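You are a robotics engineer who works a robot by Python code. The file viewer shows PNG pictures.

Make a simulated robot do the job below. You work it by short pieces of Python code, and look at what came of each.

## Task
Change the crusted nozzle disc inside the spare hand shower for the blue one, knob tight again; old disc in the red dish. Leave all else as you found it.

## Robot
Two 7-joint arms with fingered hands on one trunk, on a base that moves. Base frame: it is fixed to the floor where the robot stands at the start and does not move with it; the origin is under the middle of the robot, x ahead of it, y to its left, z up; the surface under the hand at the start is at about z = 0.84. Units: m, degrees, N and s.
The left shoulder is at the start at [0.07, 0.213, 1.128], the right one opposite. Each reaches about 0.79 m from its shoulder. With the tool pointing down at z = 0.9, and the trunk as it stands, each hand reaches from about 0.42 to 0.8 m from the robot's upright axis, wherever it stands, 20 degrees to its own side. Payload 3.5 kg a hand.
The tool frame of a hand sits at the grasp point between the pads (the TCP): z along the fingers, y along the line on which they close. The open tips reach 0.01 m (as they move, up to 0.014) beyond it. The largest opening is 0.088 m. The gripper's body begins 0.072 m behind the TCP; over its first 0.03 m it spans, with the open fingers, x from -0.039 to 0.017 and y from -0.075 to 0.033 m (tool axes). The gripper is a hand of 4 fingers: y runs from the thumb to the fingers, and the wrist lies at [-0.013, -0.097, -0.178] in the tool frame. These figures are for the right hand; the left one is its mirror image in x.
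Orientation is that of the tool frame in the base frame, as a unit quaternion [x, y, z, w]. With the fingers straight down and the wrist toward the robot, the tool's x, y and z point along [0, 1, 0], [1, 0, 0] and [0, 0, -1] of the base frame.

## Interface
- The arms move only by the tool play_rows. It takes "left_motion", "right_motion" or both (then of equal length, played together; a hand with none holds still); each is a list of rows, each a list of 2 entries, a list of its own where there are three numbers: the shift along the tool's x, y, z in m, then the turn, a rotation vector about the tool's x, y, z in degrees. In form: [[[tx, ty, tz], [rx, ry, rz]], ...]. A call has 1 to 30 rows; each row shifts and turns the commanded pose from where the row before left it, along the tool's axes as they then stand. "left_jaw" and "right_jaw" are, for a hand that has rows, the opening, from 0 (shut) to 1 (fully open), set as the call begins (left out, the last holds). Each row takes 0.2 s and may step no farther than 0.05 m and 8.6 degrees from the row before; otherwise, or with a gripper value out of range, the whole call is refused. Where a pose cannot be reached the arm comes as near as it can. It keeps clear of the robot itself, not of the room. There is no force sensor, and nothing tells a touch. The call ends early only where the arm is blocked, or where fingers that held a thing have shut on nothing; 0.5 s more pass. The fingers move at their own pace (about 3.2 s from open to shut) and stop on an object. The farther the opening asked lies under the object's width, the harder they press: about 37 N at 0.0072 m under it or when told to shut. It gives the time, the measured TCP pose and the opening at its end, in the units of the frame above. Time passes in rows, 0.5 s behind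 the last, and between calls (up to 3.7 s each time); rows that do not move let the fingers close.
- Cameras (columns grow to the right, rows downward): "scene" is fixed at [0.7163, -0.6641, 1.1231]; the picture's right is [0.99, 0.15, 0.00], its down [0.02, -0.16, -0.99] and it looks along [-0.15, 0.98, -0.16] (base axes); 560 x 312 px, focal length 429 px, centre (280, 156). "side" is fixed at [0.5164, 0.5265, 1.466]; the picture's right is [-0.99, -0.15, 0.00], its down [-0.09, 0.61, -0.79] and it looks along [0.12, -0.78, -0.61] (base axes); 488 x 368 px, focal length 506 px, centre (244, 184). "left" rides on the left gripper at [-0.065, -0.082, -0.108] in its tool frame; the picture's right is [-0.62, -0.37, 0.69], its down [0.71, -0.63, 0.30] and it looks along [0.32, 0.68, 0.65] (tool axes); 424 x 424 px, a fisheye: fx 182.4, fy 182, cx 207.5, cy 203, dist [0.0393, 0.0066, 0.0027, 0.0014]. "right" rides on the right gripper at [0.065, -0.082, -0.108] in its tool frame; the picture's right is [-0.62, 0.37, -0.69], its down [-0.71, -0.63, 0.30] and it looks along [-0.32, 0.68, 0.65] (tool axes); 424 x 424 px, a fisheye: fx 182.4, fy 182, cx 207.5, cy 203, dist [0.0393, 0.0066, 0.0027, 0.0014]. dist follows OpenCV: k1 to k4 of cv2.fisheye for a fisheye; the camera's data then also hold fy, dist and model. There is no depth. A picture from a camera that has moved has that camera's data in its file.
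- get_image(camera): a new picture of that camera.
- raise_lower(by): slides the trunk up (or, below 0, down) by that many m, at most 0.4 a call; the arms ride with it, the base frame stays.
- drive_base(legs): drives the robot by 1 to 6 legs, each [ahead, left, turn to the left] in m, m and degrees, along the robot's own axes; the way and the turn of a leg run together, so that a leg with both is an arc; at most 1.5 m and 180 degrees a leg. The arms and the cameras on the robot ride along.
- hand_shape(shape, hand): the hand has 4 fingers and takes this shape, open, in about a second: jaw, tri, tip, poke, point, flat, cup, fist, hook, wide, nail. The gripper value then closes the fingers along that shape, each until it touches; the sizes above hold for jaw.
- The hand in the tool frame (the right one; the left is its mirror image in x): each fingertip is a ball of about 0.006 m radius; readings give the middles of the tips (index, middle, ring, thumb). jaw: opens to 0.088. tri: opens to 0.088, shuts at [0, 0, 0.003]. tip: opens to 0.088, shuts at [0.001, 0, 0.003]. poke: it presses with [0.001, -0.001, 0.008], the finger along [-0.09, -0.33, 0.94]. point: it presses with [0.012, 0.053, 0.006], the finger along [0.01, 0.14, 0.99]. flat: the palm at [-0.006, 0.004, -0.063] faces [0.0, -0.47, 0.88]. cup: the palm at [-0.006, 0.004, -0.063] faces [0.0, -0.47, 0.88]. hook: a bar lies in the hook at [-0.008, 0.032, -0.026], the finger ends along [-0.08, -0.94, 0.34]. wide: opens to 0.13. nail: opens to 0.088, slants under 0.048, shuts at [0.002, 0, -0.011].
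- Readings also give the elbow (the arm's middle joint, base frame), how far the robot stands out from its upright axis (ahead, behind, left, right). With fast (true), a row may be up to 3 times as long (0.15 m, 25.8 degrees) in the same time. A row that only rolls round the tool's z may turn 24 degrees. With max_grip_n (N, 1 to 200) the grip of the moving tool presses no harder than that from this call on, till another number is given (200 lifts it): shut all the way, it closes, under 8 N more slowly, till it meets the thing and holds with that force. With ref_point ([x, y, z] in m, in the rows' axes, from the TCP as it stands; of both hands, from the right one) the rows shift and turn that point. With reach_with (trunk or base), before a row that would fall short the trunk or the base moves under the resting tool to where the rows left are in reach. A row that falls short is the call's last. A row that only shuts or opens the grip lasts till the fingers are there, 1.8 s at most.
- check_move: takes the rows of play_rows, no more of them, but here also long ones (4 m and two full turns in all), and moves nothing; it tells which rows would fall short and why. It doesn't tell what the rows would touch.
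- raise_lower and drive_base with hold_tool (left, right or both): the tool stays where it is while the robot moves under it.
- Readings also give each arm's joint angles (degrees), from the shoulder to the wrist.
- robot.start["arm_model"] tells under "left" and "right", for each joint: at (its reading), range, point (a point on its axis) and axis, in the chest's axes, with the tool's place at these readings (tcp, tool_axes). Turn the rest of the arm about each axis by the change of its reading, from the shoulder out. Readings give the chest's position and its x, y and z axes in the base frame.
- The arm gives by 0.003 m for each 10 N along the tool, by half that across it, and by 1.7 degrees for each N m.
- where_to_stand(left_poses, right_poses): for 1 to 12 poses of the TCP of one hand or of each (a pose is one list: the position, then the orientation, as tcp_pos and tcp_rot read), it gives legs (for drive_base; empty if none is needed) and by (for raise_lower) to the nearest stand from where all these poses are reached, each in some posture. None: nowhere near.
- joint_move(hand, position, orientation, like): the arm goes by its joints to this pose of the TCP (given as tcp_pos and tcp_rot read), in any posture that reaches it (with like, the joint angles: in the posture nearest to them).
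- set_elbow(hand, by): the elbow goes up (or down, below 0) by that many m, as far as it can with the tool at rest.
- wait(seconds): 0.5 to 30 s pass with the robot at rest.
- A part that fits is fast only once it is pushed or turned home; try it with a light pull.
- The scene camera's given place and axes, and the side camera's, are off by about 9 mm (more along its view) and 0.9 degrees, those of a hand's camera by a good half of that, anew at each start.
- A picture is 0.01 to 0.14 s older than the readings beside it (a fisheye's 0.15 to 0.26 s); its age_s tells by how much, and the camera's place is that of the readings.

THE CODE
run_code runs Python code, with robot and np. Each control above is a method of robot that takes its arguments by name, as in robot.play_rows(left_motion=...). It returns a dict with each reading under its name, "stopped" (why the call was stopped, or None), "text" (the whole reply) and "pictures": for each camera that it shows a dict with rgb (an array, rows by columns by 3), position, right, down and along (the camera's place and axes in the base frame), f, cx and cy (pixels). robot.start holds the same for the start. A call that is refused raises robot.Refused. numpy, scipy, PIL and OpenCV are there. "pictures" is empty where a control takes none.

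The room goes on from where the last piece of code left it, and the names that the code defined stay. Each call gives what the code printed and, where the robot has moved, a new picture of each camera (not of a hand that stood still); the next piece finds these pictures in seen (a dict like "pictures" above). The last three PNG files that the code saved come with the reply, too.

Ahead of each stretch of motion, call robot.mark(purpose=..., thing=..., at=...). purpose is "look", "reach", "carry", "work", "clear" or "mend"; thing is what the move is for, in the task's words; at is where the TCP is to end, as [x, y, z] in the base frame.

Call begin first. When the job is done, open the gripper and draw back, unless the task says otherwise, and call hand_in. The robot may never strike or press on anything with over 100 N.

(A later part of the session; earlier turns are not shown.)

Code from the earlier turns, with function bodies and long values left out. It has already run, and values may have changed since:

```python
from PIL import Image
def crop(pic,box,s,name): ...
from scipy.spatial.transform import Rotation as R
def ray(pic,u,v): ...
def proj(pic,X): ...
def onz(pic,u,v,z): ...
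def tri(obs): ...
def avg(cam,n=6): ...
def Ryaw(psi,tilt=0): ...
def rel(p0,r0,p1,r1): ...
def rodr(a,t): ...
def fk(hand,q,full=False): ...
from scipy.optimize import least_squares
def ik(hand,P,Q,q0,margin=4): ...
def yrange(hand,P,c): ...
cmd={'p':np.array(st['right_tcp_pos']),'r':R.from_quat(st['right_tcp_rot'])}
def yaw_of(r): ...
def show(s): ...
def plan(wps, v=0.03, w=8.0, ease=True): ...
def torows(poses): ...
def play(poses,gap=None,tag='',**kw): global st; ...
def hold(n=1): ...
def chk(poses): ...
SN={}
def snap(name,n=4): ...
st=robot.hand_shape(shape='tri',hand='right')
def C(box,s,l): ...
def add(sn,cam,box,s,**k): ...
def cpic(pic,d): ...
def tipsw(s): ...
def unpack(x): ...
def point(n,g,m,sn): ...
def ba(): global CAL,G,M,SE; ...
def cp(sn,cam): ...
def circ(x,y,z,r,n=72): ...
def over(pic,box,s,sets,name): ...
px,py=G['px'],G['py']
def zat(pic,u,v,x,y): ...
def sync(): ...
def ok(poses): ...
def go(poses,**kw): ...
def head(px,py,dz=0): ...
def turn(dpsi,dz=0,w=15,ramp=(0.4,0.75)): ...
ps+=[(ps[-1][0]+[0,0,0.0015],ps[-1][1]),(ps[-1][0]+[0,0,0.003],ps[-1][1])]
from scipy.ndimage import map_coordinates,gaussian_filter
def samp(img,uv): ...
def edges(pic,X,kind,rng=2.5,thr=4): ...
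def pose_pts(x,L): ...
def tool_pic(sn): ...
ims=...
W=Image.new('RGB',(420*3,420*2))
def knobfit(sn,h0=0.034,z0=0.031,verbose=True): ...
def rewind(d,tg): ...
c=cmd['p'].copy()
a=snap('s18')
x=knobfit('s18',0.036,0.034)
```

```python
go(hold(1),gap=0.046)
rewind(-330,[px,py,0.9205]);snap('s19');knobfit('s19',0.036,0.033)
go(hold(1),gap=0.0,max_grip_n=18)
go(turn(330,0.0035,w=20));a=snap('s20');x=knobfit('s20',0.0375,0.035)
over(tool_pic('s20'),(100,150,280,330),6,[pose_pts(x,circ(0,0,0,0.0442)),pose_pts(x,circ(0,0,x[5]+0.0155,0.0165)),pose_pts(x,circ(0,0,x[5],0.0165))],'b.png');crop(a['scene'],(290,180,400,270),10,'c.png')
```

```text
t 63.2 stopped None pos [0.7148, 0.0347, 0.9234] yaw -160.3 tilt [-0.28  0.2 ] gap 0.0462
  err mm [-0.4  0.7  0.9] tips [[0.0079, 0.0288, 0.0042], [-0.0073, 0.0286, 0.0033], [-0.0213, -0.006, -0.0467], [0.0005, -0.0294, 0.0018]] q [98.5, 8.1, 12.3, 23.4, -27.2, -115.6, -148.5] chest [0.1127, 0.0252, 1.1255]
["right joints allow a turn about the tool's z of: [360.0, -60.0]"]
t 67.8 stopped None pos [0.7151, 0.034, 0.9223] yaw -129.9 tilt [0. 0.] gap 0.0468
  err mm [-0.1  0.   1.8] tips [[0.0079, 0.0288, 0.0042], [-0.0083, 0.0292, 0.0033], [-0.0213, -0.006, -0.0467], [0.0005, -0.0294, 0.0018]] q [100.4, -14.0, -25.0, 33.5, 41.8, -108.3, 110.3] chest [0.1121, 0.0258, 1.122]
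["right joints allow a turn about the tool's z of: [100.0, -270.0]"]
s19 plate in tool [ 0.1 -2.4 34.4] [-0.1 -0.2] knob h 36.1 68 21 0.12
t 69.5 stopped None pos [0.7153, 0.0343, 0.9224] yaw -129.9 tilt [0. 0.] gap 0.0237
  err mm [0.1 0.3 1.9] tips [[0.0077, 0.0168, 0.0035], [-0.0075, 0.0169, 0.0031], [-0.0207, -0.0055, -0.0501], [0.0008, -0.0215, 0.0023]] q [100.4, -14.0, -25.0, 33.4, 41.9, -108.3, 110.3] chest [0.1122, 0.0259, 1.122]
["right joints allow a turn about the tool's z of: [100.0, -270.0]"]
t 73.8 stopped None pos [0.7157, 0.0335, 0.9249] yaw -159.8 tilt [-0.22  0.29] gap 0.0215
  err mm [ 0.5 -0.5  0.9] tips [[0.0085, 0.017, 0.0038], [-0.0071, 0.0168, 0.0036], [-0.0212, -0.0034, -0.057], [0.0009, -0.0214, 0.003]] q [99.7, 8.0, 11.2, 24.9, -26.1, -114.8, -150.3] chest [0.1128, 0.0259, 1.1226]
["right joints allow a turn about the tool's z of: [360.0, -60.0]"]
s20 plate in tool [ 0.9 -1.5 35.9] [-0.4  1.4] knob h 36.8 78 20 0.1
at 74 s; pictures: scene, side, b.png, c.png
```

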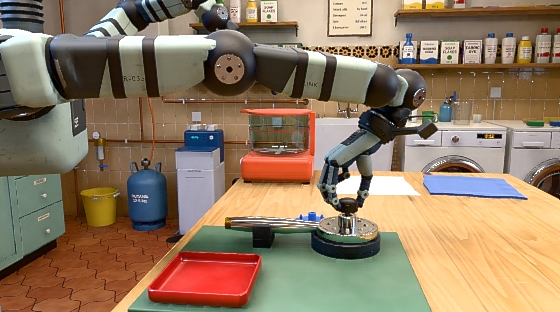

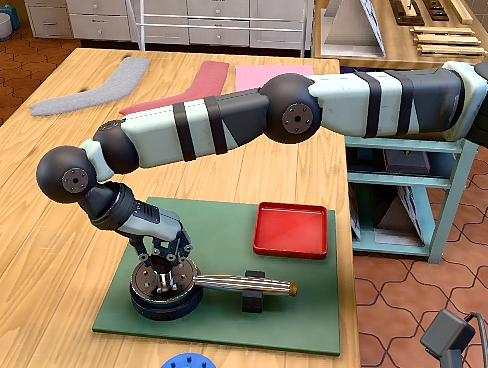

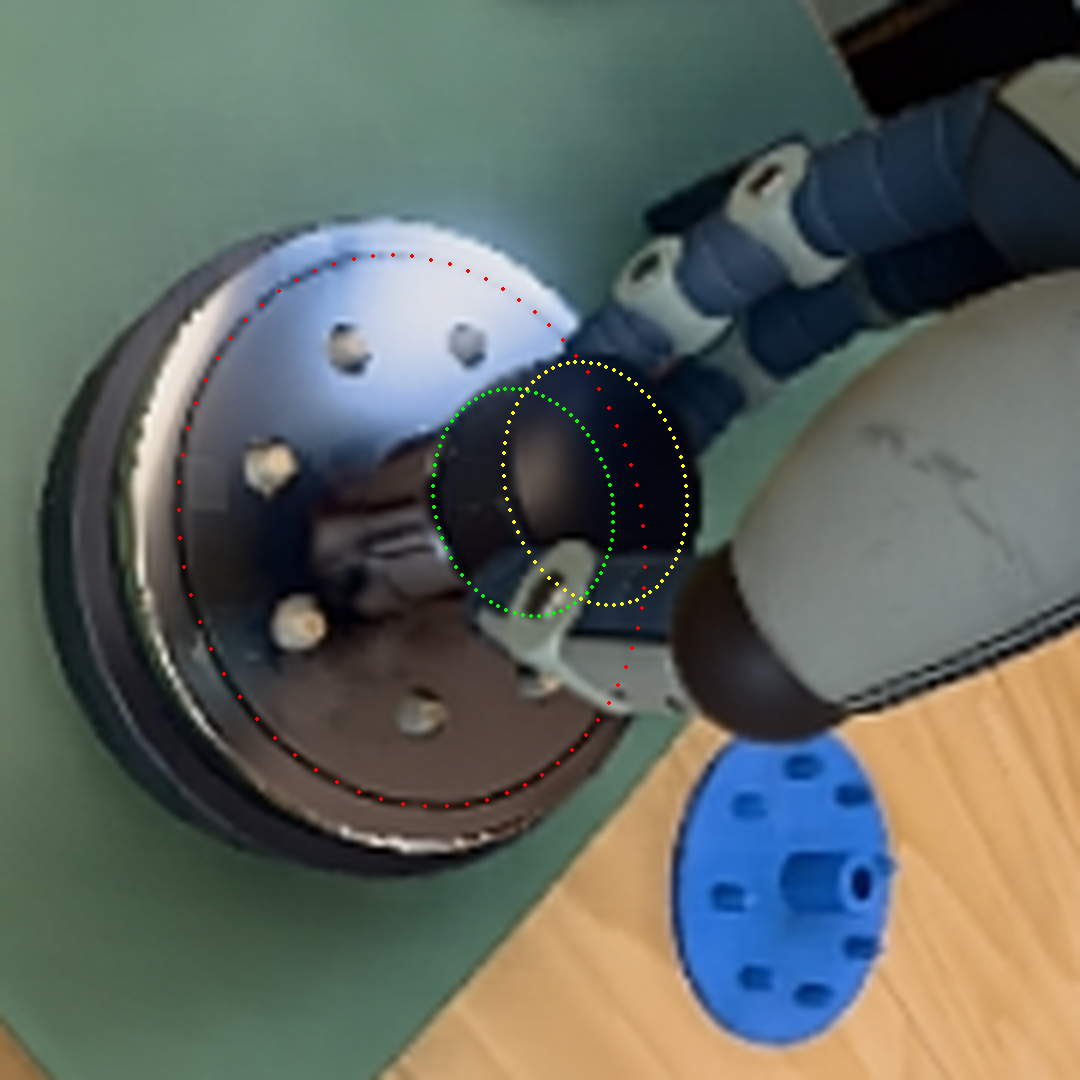

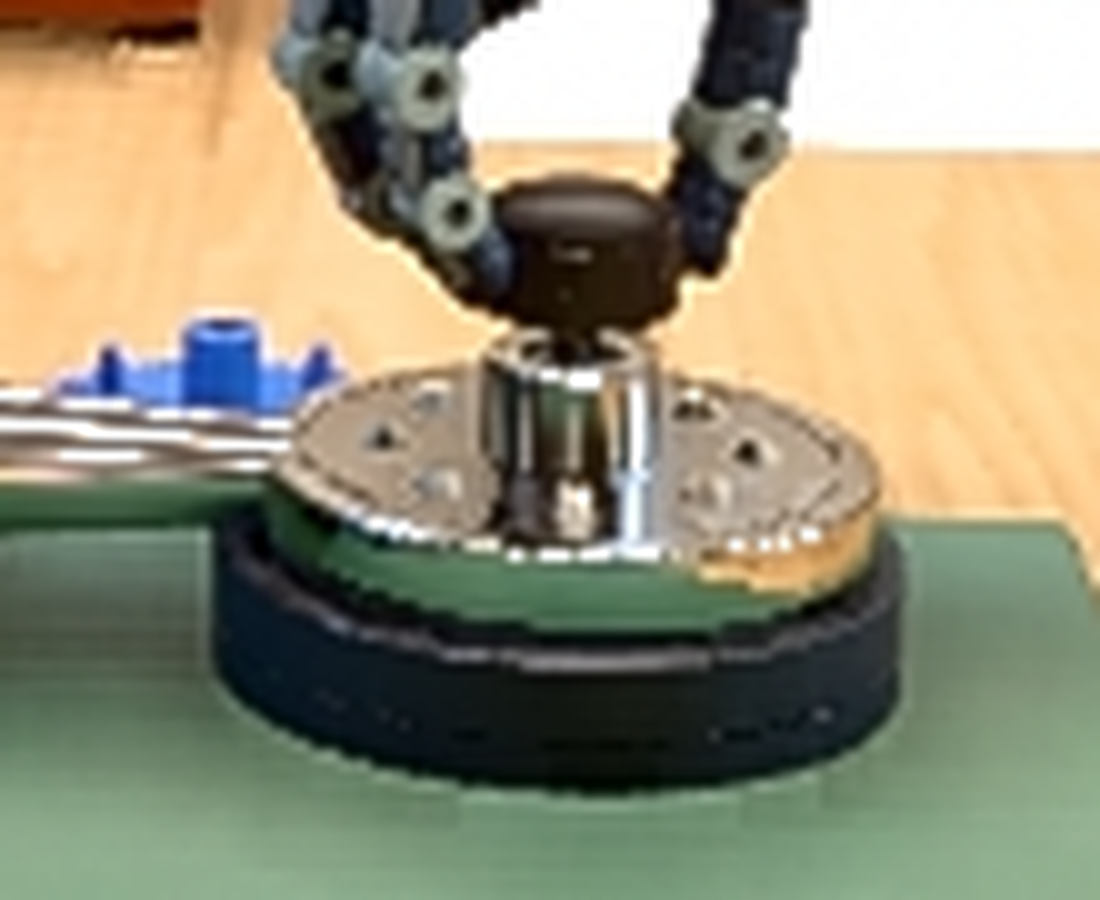

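```python
go(plan([(cmd['p']+[0,0,0.006],cmd['psi'])],v=0.002,ease=False));a=snap('s21');x=knobfit('s21',0.043,0.041)
crop(a['right'],(100,150,280,330),6,'b.png');crop(a['scene'],(290,180,400,270),10,'c.png');crop(a['side'],(110,220,310,340),6,'a.png')
```

```text
t 75.6 stopped None pos [0.7161, 0.034, 0.9318] yaw -159.9 tilt [-0.22  0.29] gap 0.0215
  err mm [0.9 0.  1.8] tips [[0.0085, 0.017, 0.0038], [-0.0071, 0.0168, 0.0036], [-0.0212, -0.0034, -0.057], [0.0001, -0.021, 0.0029]] q [100.6, 8.1, 11.5, 25.6, -26.2, -115.1, -149.7] chest [0.1124, 0.0259, 1.1227]
["right joints allow a turn about the tool's z of: [360.0, -60.0]"]
s21 plate in tool [ 2.4 -1.1 44.2] [-0.2  1.2] knob h 46.8 78 18 0.1
at 76 s; pictures: scene, right, side, b.png, c.png, a.png
```

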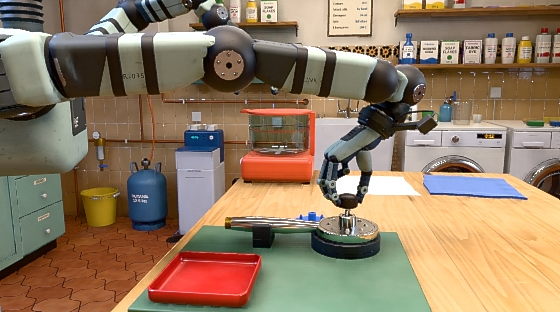

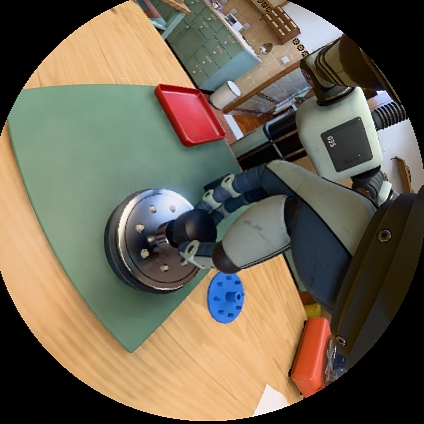

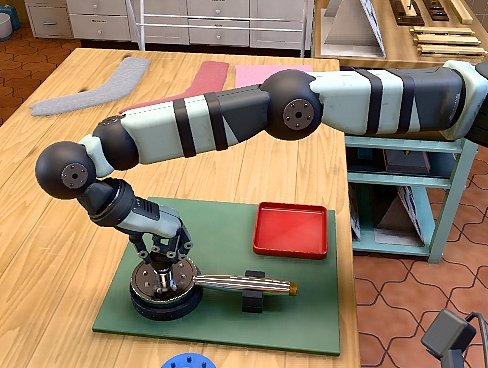

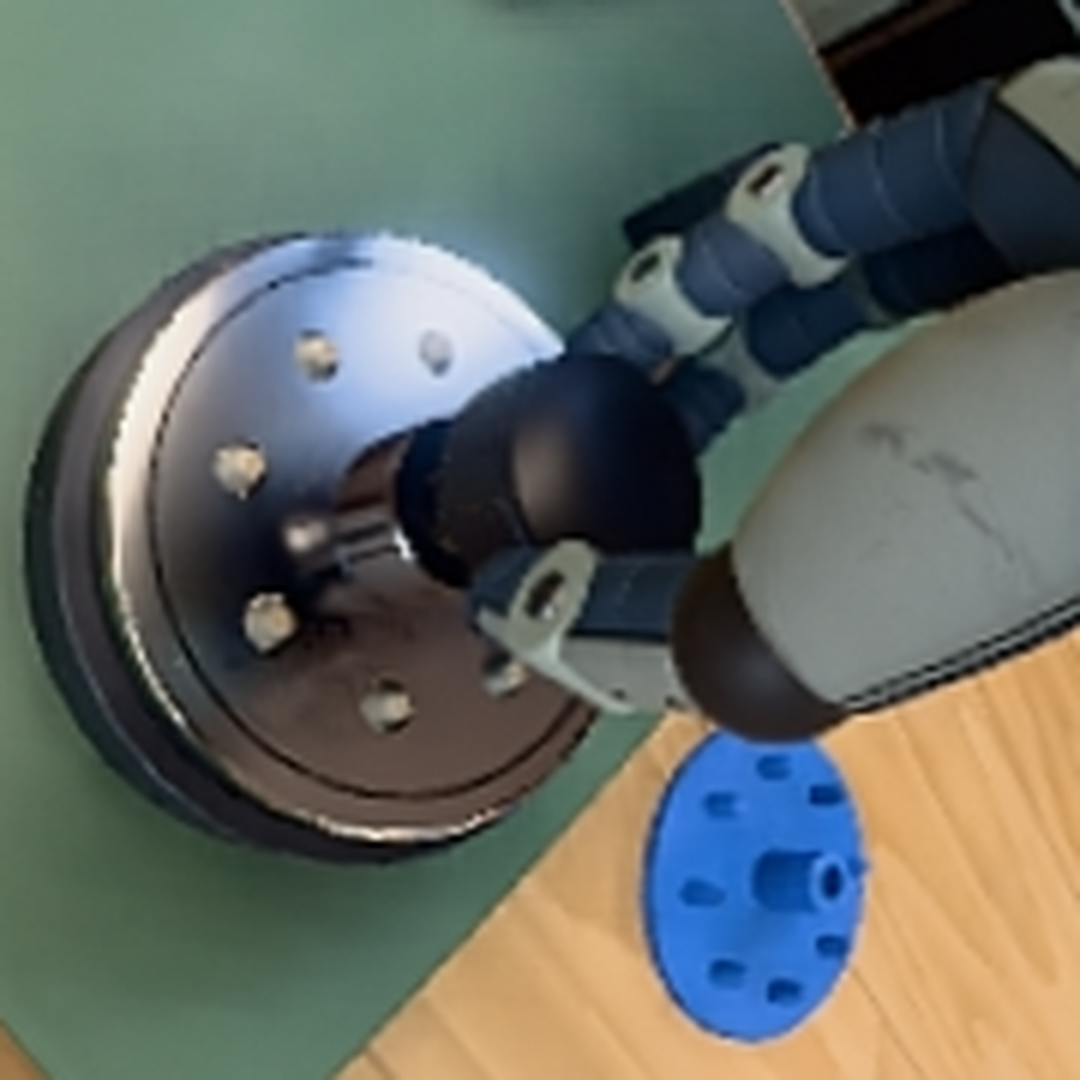

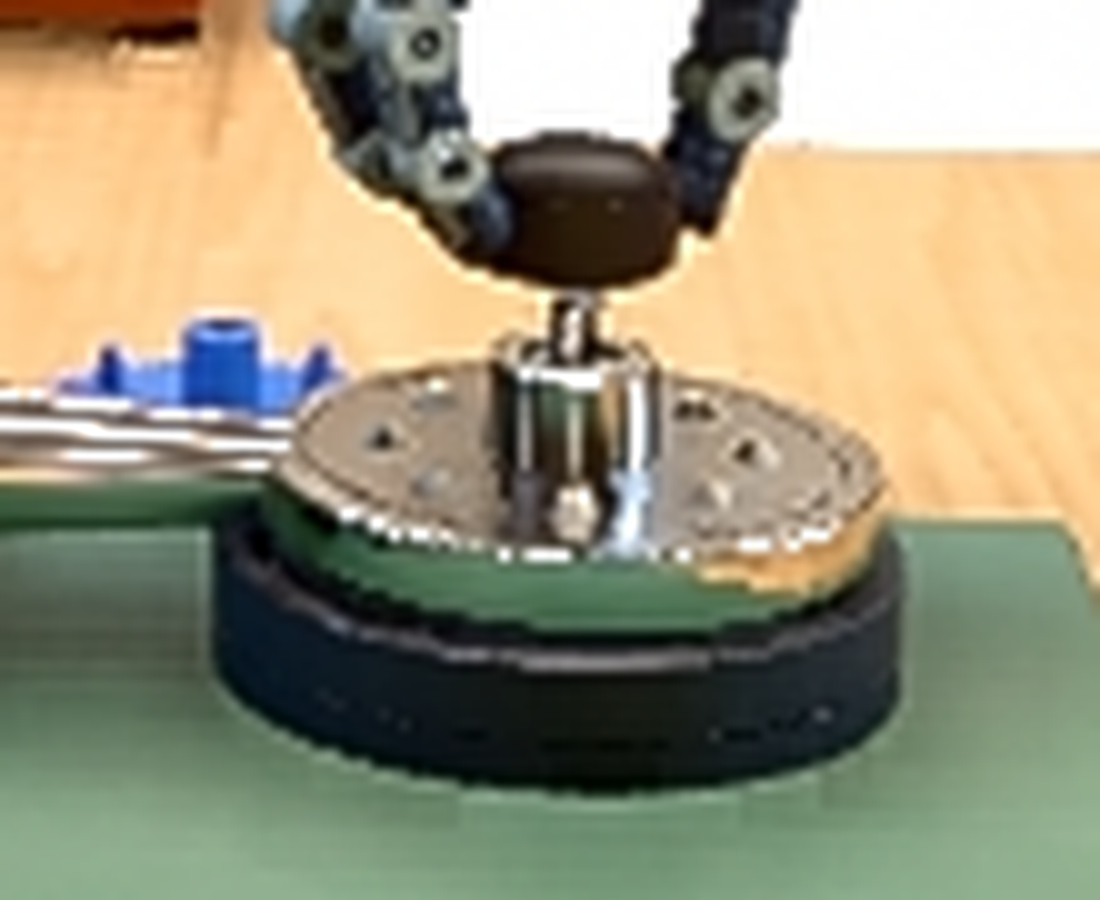

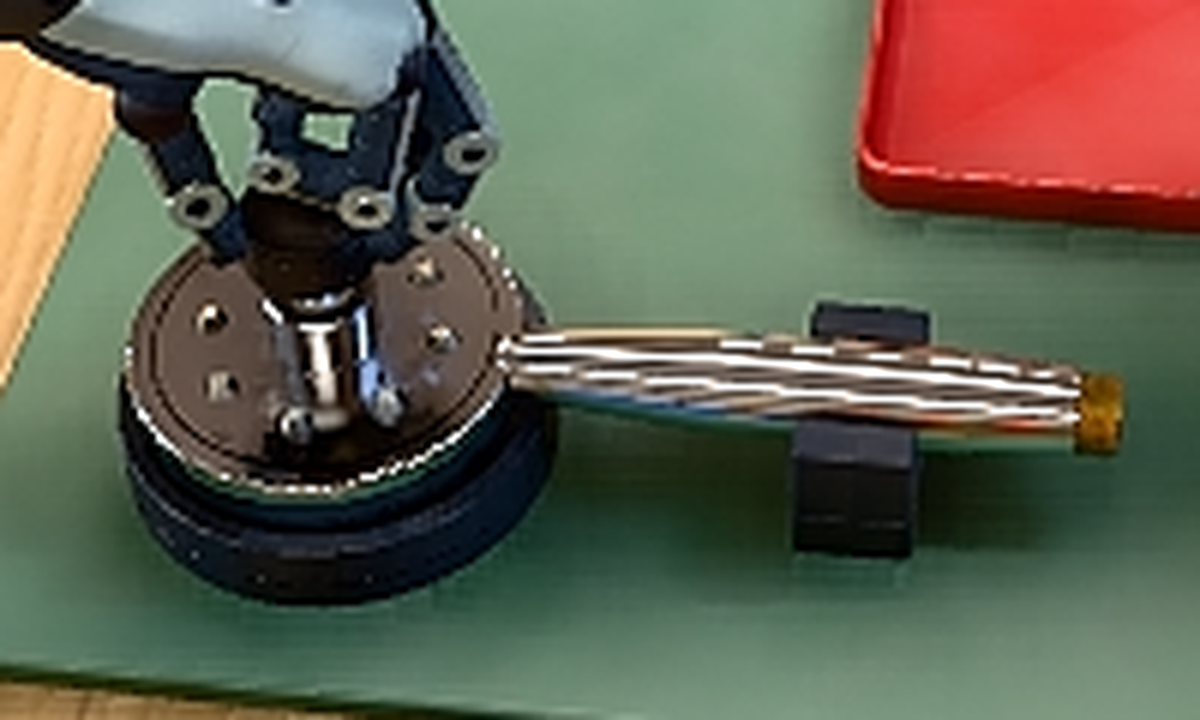

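```python
robot.mark(purpose='carry',thing='knob',at=list(map(float,cmd['p']+[0,0,0.04])))
c=cmd['p'].copy()
go(plan([(c+[0,0,0.018],cmd['psi'])],v=0.005));a=snap('s22')
crop(a['right'],(100,150,280,330),6,'b.png');crop(a['scene'],(290,160,400,270),10,'c.png');crop(a['side'],(110,220,230,340),9,'a.png')
```

```text
t 76.9 stopped None pos [0.7152, 0.0335, 0.9496] yaw -159.9 tilt [-0.31  0.36] gap 0.0215
  err mm [ 0.  -0.5  1.6] tips [[0.0085, 0.017, 0.0038], [-0.0071, 0.0168, 0.0036], [-0.0212, -0.0034, -0.057], [0.0001, -0.021, 0.0029]] q [103.7, 7.8, 10.4, 27.7, -23.0, -115.4, -152.6] chest [0.1119, 0.0246, 1.1213]
["right joints allow a turn about the tool's z of: [280.0, -60.0]"]
at 77 s; pictures: scene, right, side, b.png, c.png, a.png
```

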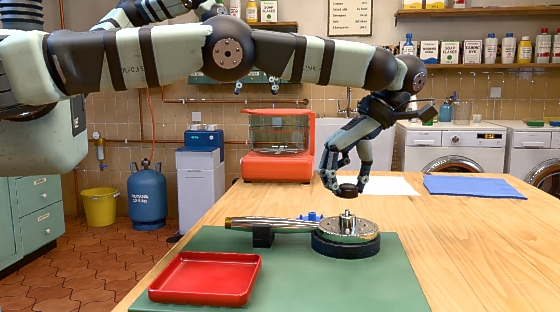

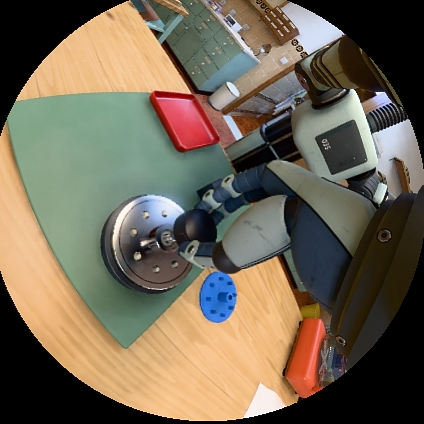

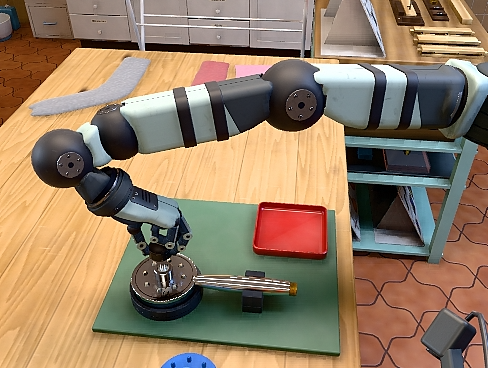

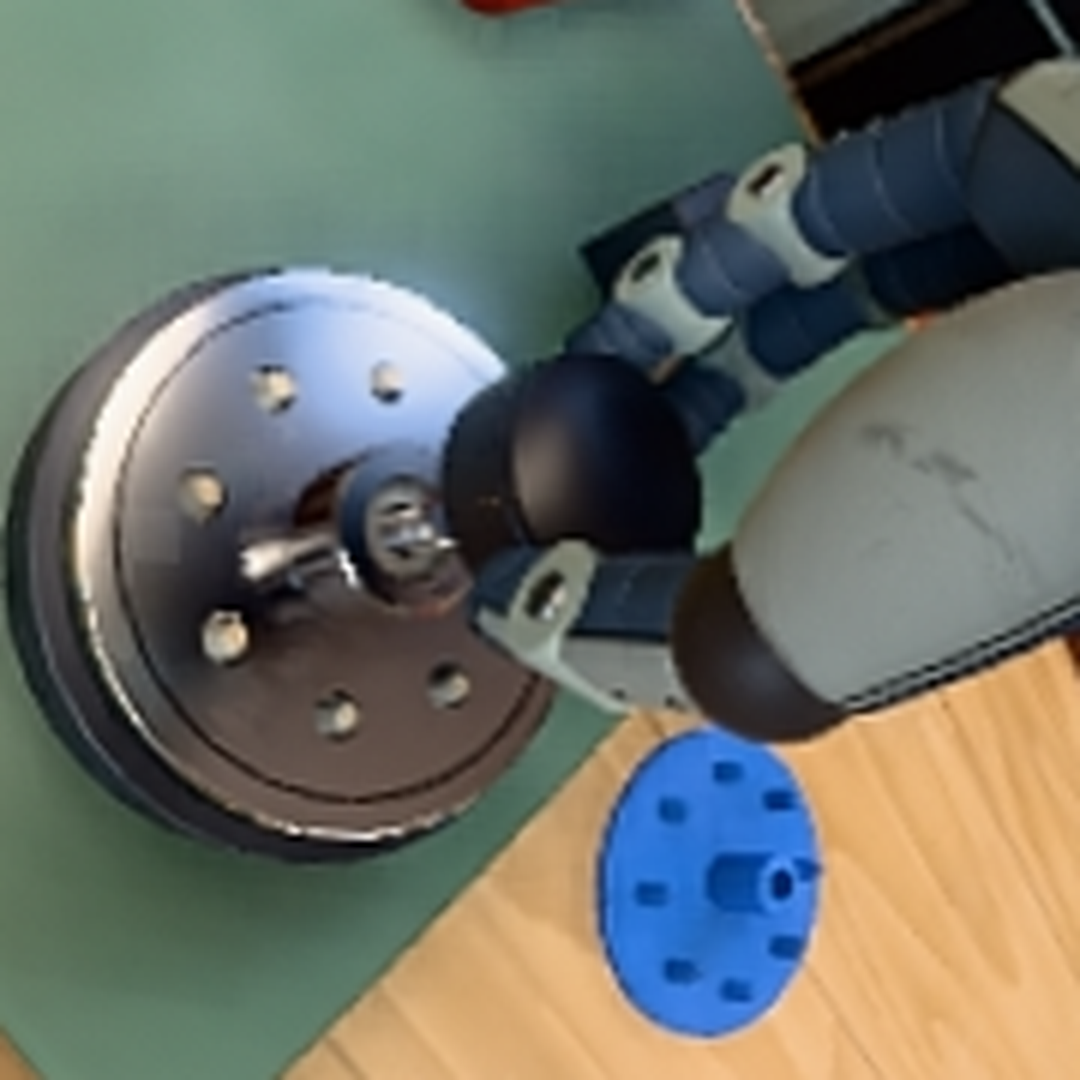

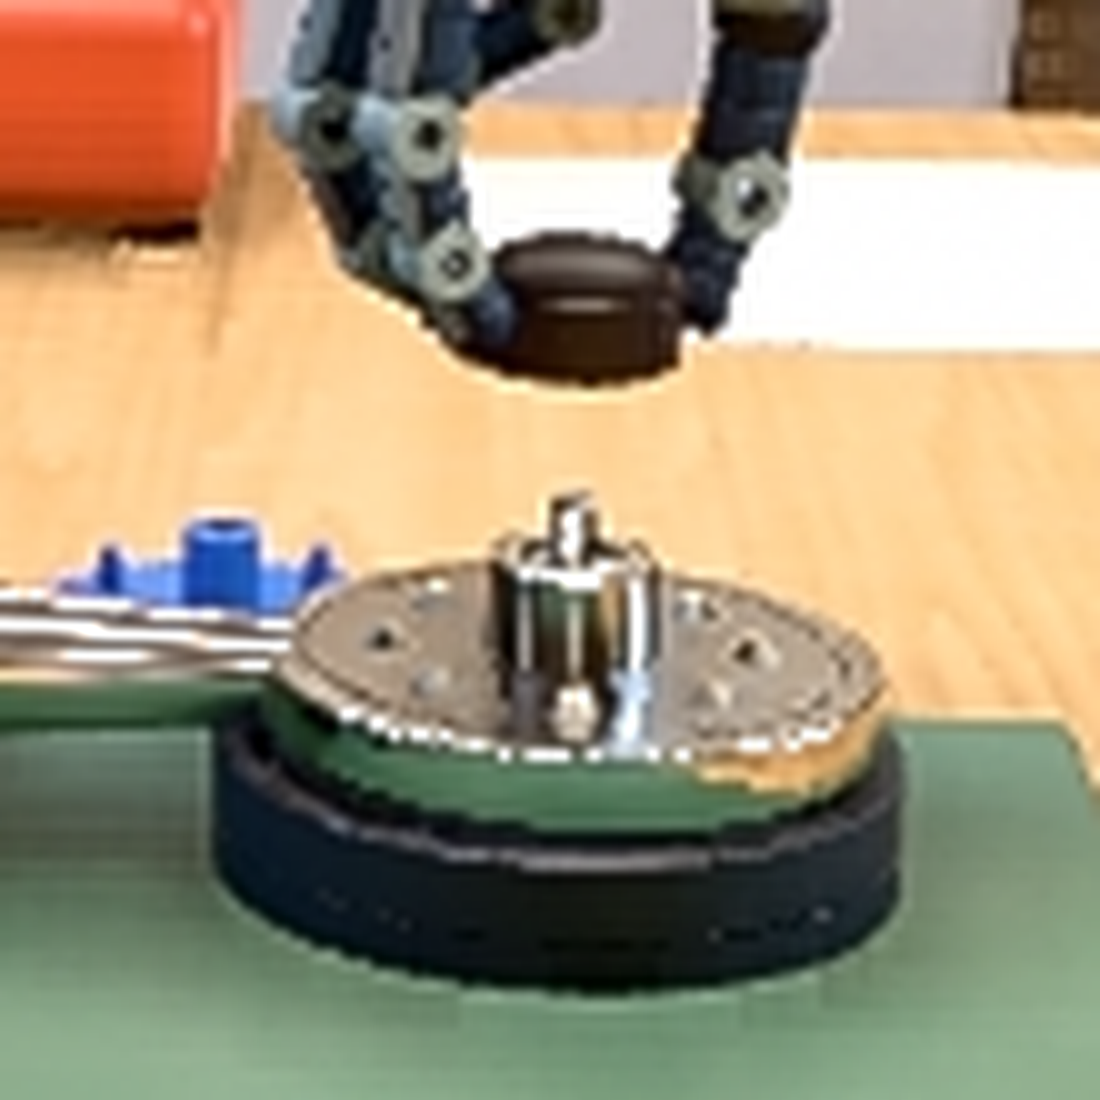

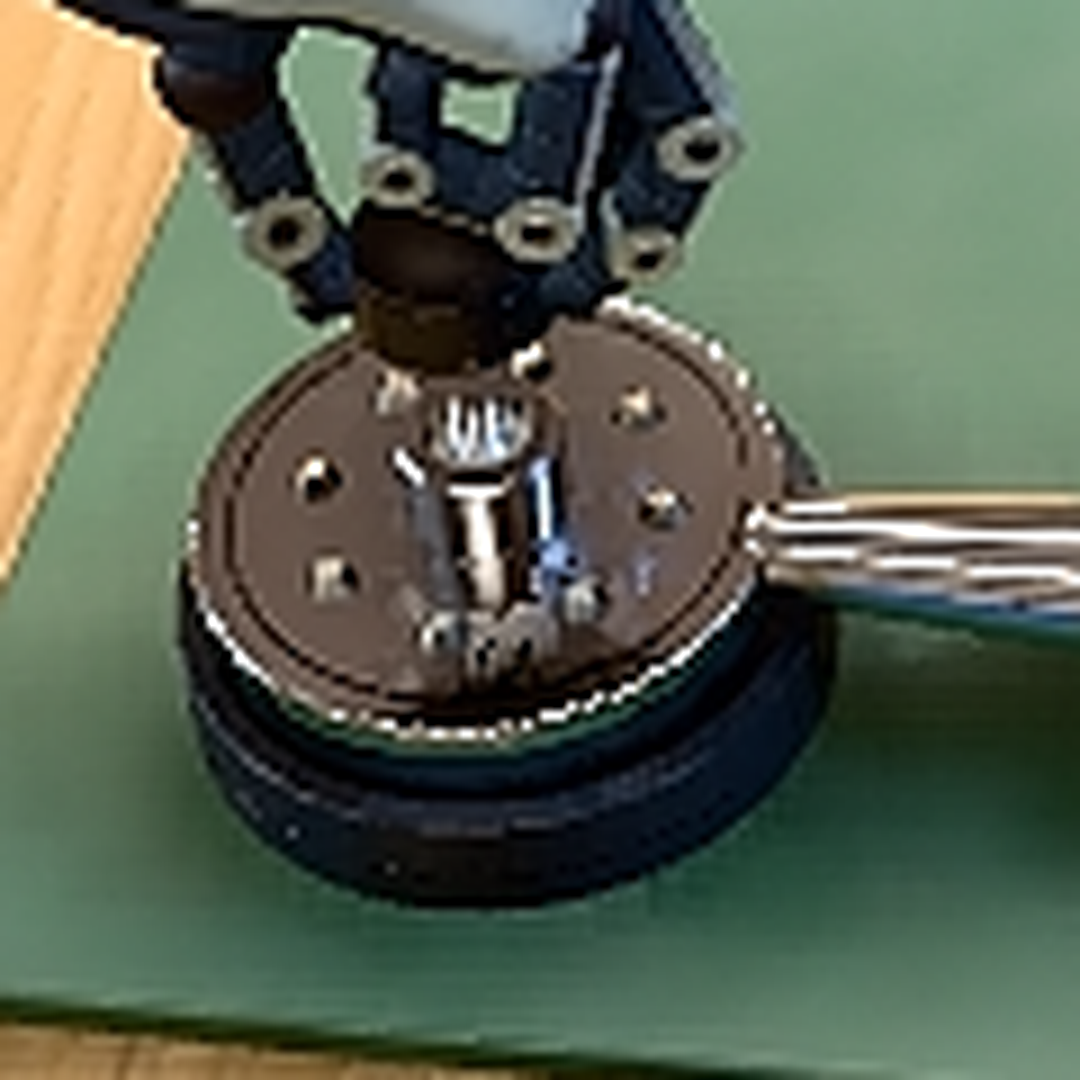

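```python
def arc(p1,psi1,ztop,v=0.03,w=14,vend=0.006,vstart=0.01,rad=0.03):
    # up, across, down with rounded corners; yaw turns during the level part
    p0=cmd['p'];p1=np.array(p1,float)
    W=[p0,np.r_[p0[:2],max(ztop,p0[2])],np.r_[p1[:2],max(ztop,p1[2])],p1]
    W=[W[0]]+[b for a,b in zip(W,W[1:]) if np.linalg.norm(b-a)>1e-5]
    pts=[W[0]]
    for i in range(1,len(W)-1):
        a,b,c=W[i-1],W[i],W[i+1];la,lc=np.linalg.norm(b-a),np.linalg.norm(c-b)
        ra=min(rad if abs((b-a)[2])<0.9*la else rv[0],la*0.5);rc=min(rad if abs((c-b)[2])<0.9*lc else rv[1],lc*0.5)
        s,e=b+(a-b)/la*ra,b+(c-b)/lc*rc
        pts+=[(1-t)**2*s+2*t*(1-t)*b+t*t*e for t in np.linspace(0,1,12)]
    pts.append(W[-1]);pts=np.array(pts)
    sl=np.r_[0,np.cumsum(np.linalg.norm(np.diff(pts,axis=0),axis=1))];ss=np.linspace(0,sl[-1],600)
    Pp=np.array([np.interp(ss,sl,pts[:,k]) for k in range(3)]).T
    h=np.r_[0,np.cumsum(np.linalg.norm(np.diff(Pp[:,:2],axis=0),axis=1))]
    fr=h/h[-1] if h[-1]>0.02 else ss/ss[-1]
    Y=cmd['psi']+(psi1-cmd['psi'])*fr
    vel=np.minimum(v,np.minimum(np.sqrt(vstart**2+2*0.005*ss),np.sqrt(vend**2+2*0.004*(ss[-1]-ss))))
    T=np.r_[0,np.cumsum(np.maximum(np.diff(ss)/vel[1:],np.abs(np.diff(Y))/w))];n=int(np.ceil(T[-1]))
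    return [(np.array([np.interp(t,T,Pp[:,k]) for k in range(3)]),float(np.interp(t,T,Y))) for t in np.linspace(0,T[-1],n+1)[1:]]
rv=[0.012,0.03]
KP=np.array([0.762,-0.075])
robot.mark(purpose='carry',thing='knob',at=[0.762,-0.075,0.864])
go(arc([*KP,0.870],110,0.948));a=snap('s23')
over(cp('s23','right'),(0,100,300,424),4,[np.array(list(M.values()))],'a.png')
over(cp('s23','scene'),(330,220,440,300),10,[circ(*KP,0.851,0.0165),tipsw(st)],'b.png');crop(a['side'],(100,190,310,330),6,'c.png')
```

```text
Traceback (most recent call last):
  File "code31", line 25, in <module>
    go(arc([*KP,0.870],110,0.948));a=snap('s23')
    ~~^^^^^^^^^^^^^^^^^^^^^^^^^^^^
  File "code15", line 4, in go
    s=play(poses,**kw)
  File "code10", line 33, in play
    st=robot.play_rows(right_motion=rows,**k)
Refused: row 1 steps farther than a row can; nothing moved
at 77 s; pictures: scene, side
```

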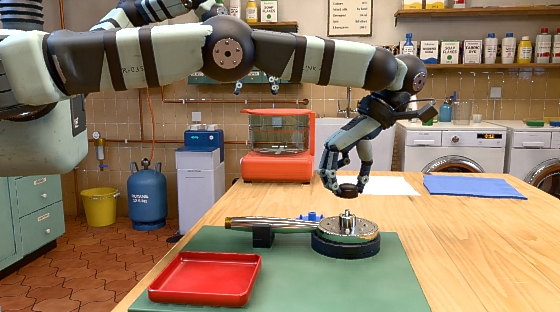

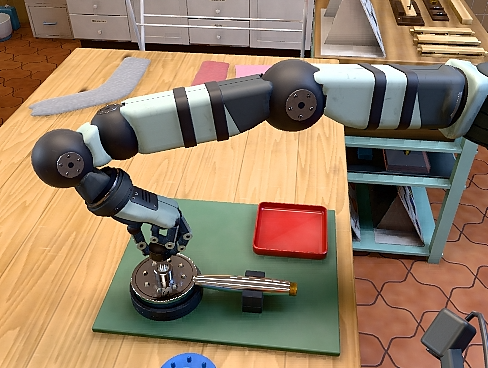

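```python
arc.__defaults__=(0.03,8.3,0.006,0.01,0.03)
go(arc([*KP,0.870],125,0.948));a=snap('s23')
over(cp('s23','right'),(0,100,300,424),4,[np.array(list(M.values()))],'a.png')
over(cp('s23','scene'),(330,220,440,300),10,[circ(*KP,0.851,0.0165),tipsw(st)],'b.png');crop(a['side'],(100,190,310,330),6,'c.png')
```

```text
t 80.9 stopped None pos [0.7629, -0.0744, 0.8707] yaw 124.9 tilt [-0.14  0.07] gap 0.0214
  err mm [0.9 0.6 0.7] tips [[0.0085, 0.017, 0.0038], [-0.0071, 0.0168, 0.0036], [-0.0212, -0.0034, -0.057], [0.0006, -0.0206, 0.0033]] q [103.0, 35.2, 23.1, 42.6, -0.3, -82.5, -123.9] chest [0.113, 0.0246, 1.1278]
["right joints allow a turn about the tool's z of: [210.0, -20.0]"]
at 81 s; pictures: scene, right, side, a.png, b.png, c.png
```

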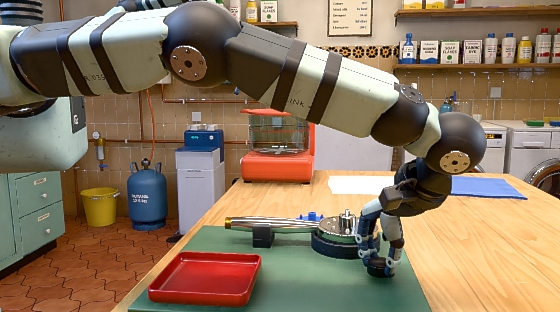

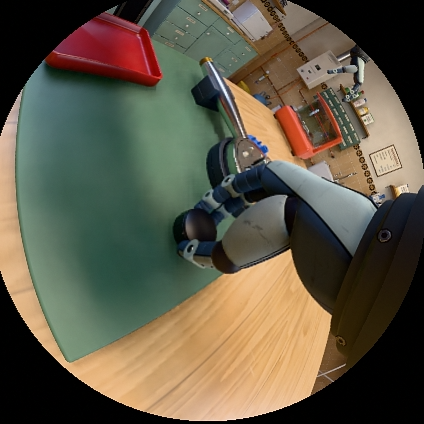

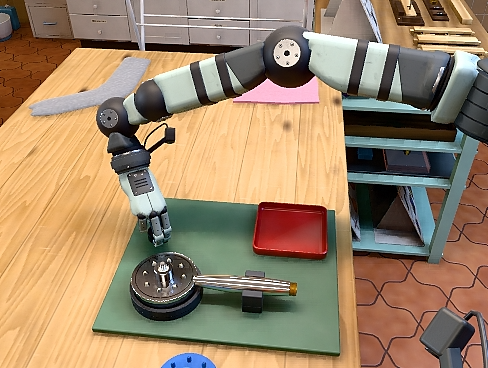

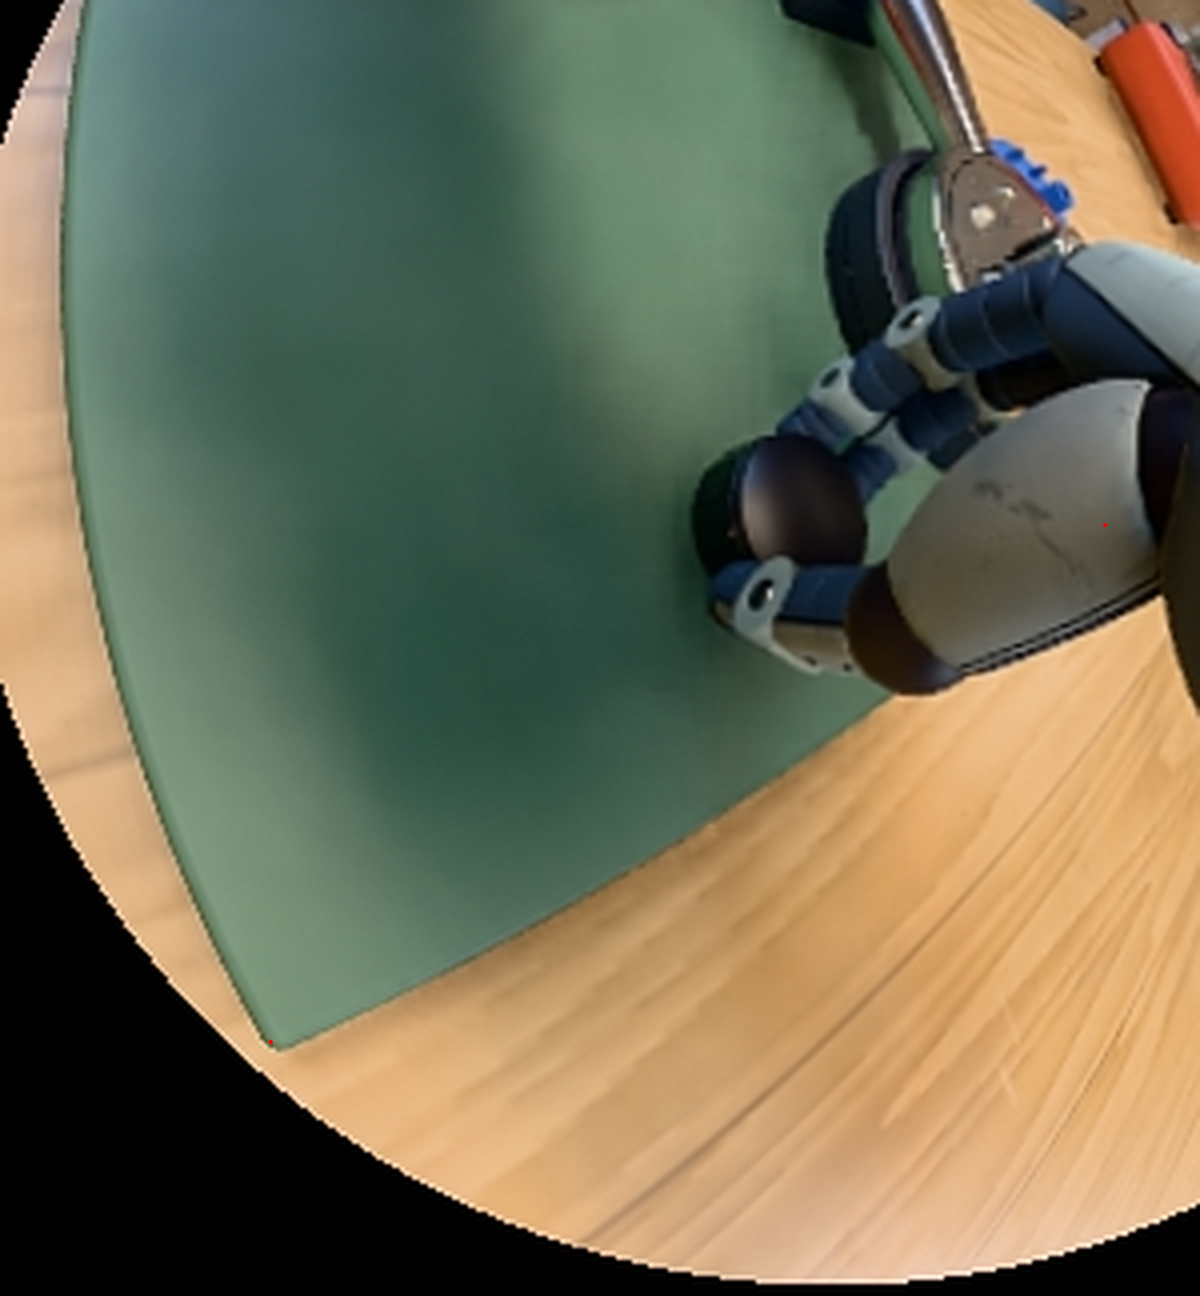

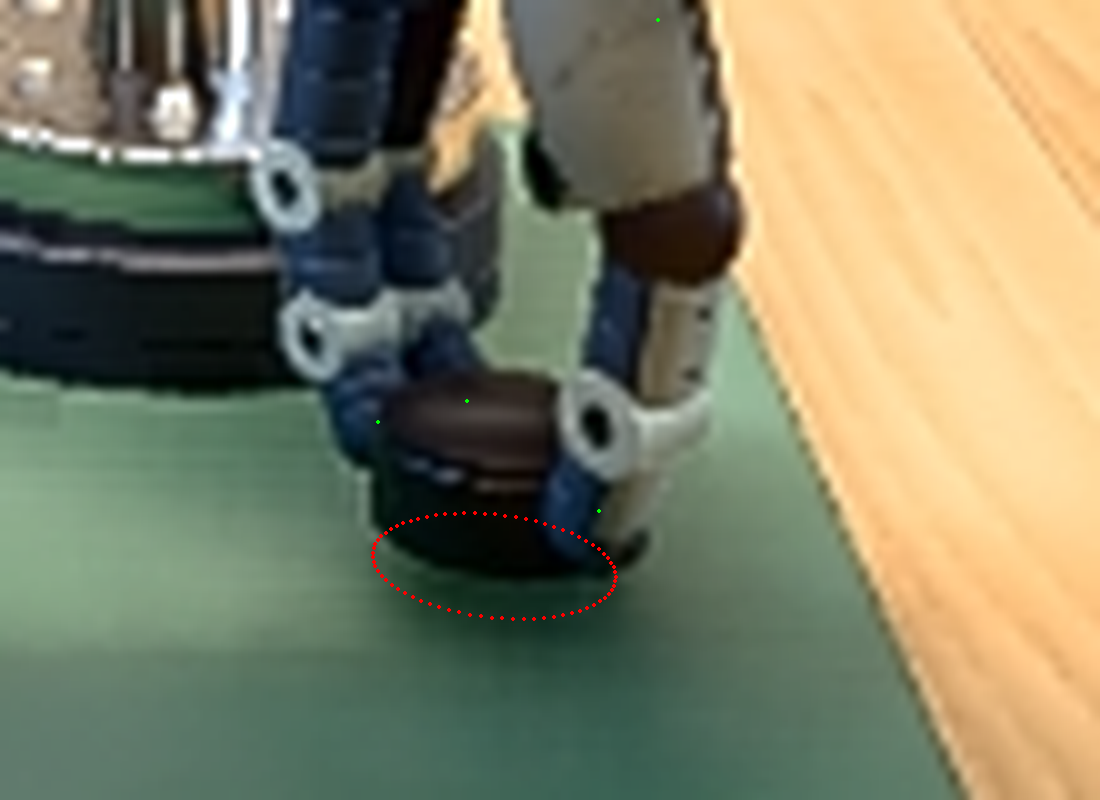

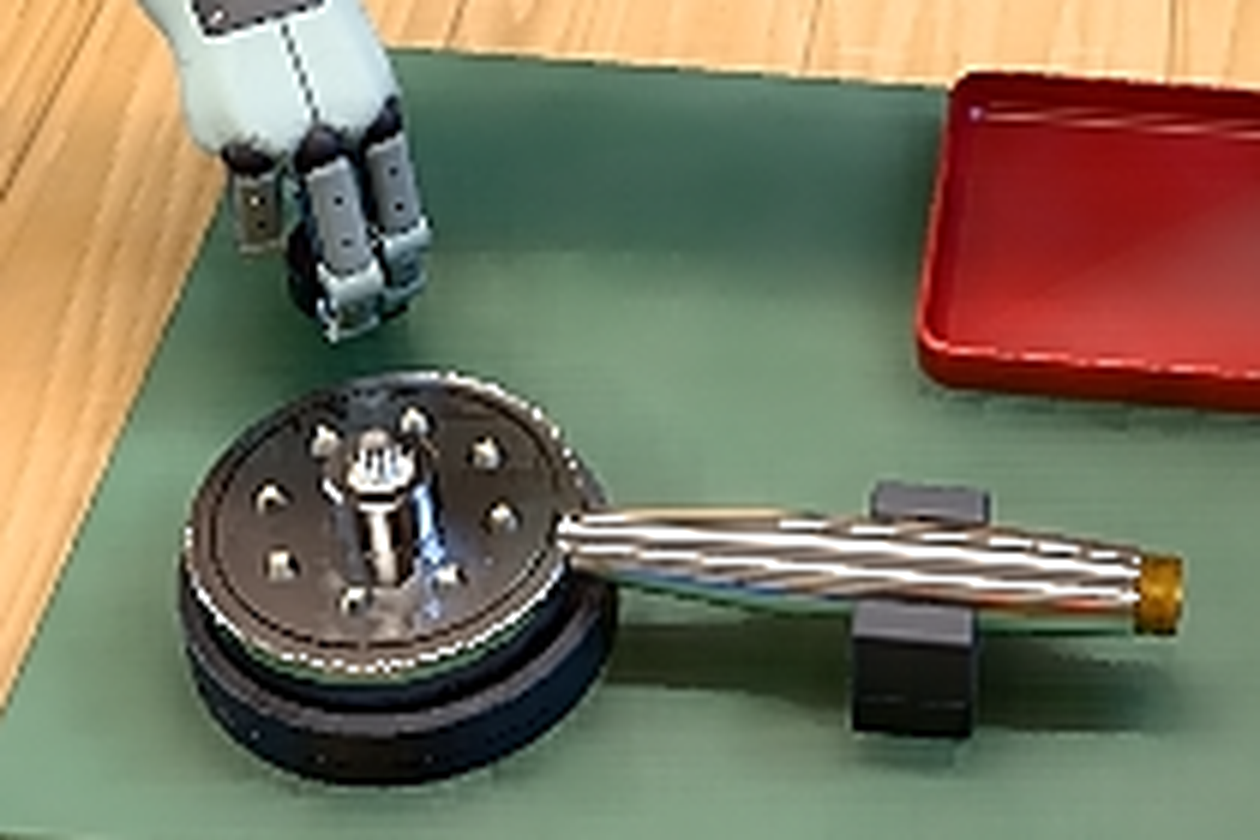

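```python
go(plan([([*KP,0.8627],125)],v=0.003,ease=False));snap('s24')
robot.mark(purpose='clear',thing='knob',at=[0.762,-0.075,0.90])
go(hold(1),gap=0.047);snap('s25')
robot.mark(purpose='reach',thing='face plate of the hand shower',at=[0.7168,0.0335,0.901])
rv=[0.035,0.004]
go(arc([0.7168,0.0335,0.935],80,0.943));a=snap('s26')
x=knobfit('s26',0.017,0.048)
over(tool_pic('s26'),(90,150,270,330),6,[pose_pts(x,circ(0,0,0,0.0442)),pose_pts(x,circ(0,0,-0.0165,0.0145)),pose_pts(x,circ(0,0,-0.026,0.0035))],'a.png')
W=Image.new('RGB',(1200,600))
for i,s in enumerate(['s24','s25']):W.paste(Image.fromarray(SN[s]['scene']['rgb']).crop((350,235,410,295)).resize((600,600),Image.LANCZOS),(600*i,0))
W.save('b.png');crop(a['scene'],(290,180,410,290),9,'c.png')
print(cmd['p']+cmd['r'].apply(x[:3]))
```

```text
t 81.9 stopped None pos [0.762, -0.0736, 0.8635] yaw 124.9 tilt [-0.14  0.07] gap 0.0219
  err mm [0.  1.4 0.8] tips [[0.0085, 0.017, 0.0038], [-0.0071, 0.0168, 0.0036], [-0.0212, -0.0034, -0.057], [0.001, -0.0203, 0.0029]] q [102.0, 35.1, 23.5, 42.3, -0.6, -82.0, -123.9] chest [0.1128, 0.0246, 1.1279]
["right joints allow a turn about the tool's z of: [210.0, -20.0]"]
t 83.4 stopped None pos [0.761, -0.0738, 0.8646] yaw 124.9 tilt [-0.14  0.07] gap 0.0464
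  err mm [-1.   1.2  1.9] tips [[0.0069, 0.029, 0.0039], [-0.0069, 0.0291, 0.003], [-0.0212, -0.0048, -0.0476], [-0.0001, -0.0309, 0.0022]] q [101.9, 35.1, 23.5, 42.4, -0.6, -81.9, -123.9] chest [0.113, 0.0246, 1.1278]
["right joints allow a turn about the tool's z of: [210.0, -20.0]"]
t 86.2 stopped None pos [0.7154, 0.0326, 0.9347] yaw 80.2 tilt [-0.1   0.12] gap 0.0465
  err mm [-1.4 -0.9 -0.3] tips [[0.0069, 0.029, 0.0039], [-0.0069, 0.0291, 0.003], [-0.0209, -0.0055, -0.0475], [0.0, -0.0312, 0.001]] q [126.6, 45.5, 36.0, 90.1, 22.2, -29.8, -87.8] chest [0.1125, 0.0245, 1.13]
["right joints allow a turn about the tool's z of: [160.0, -180.0]"]
s26 plate in tool [-2.9 -0.7 48.6] [0.6 0.9] knob h 16.5 80 23 0.11
[0.71955366 0.03230458 0.8863843 ]
at 86 s; pictures: scene, right, side, a.png, b.png, c.png
```

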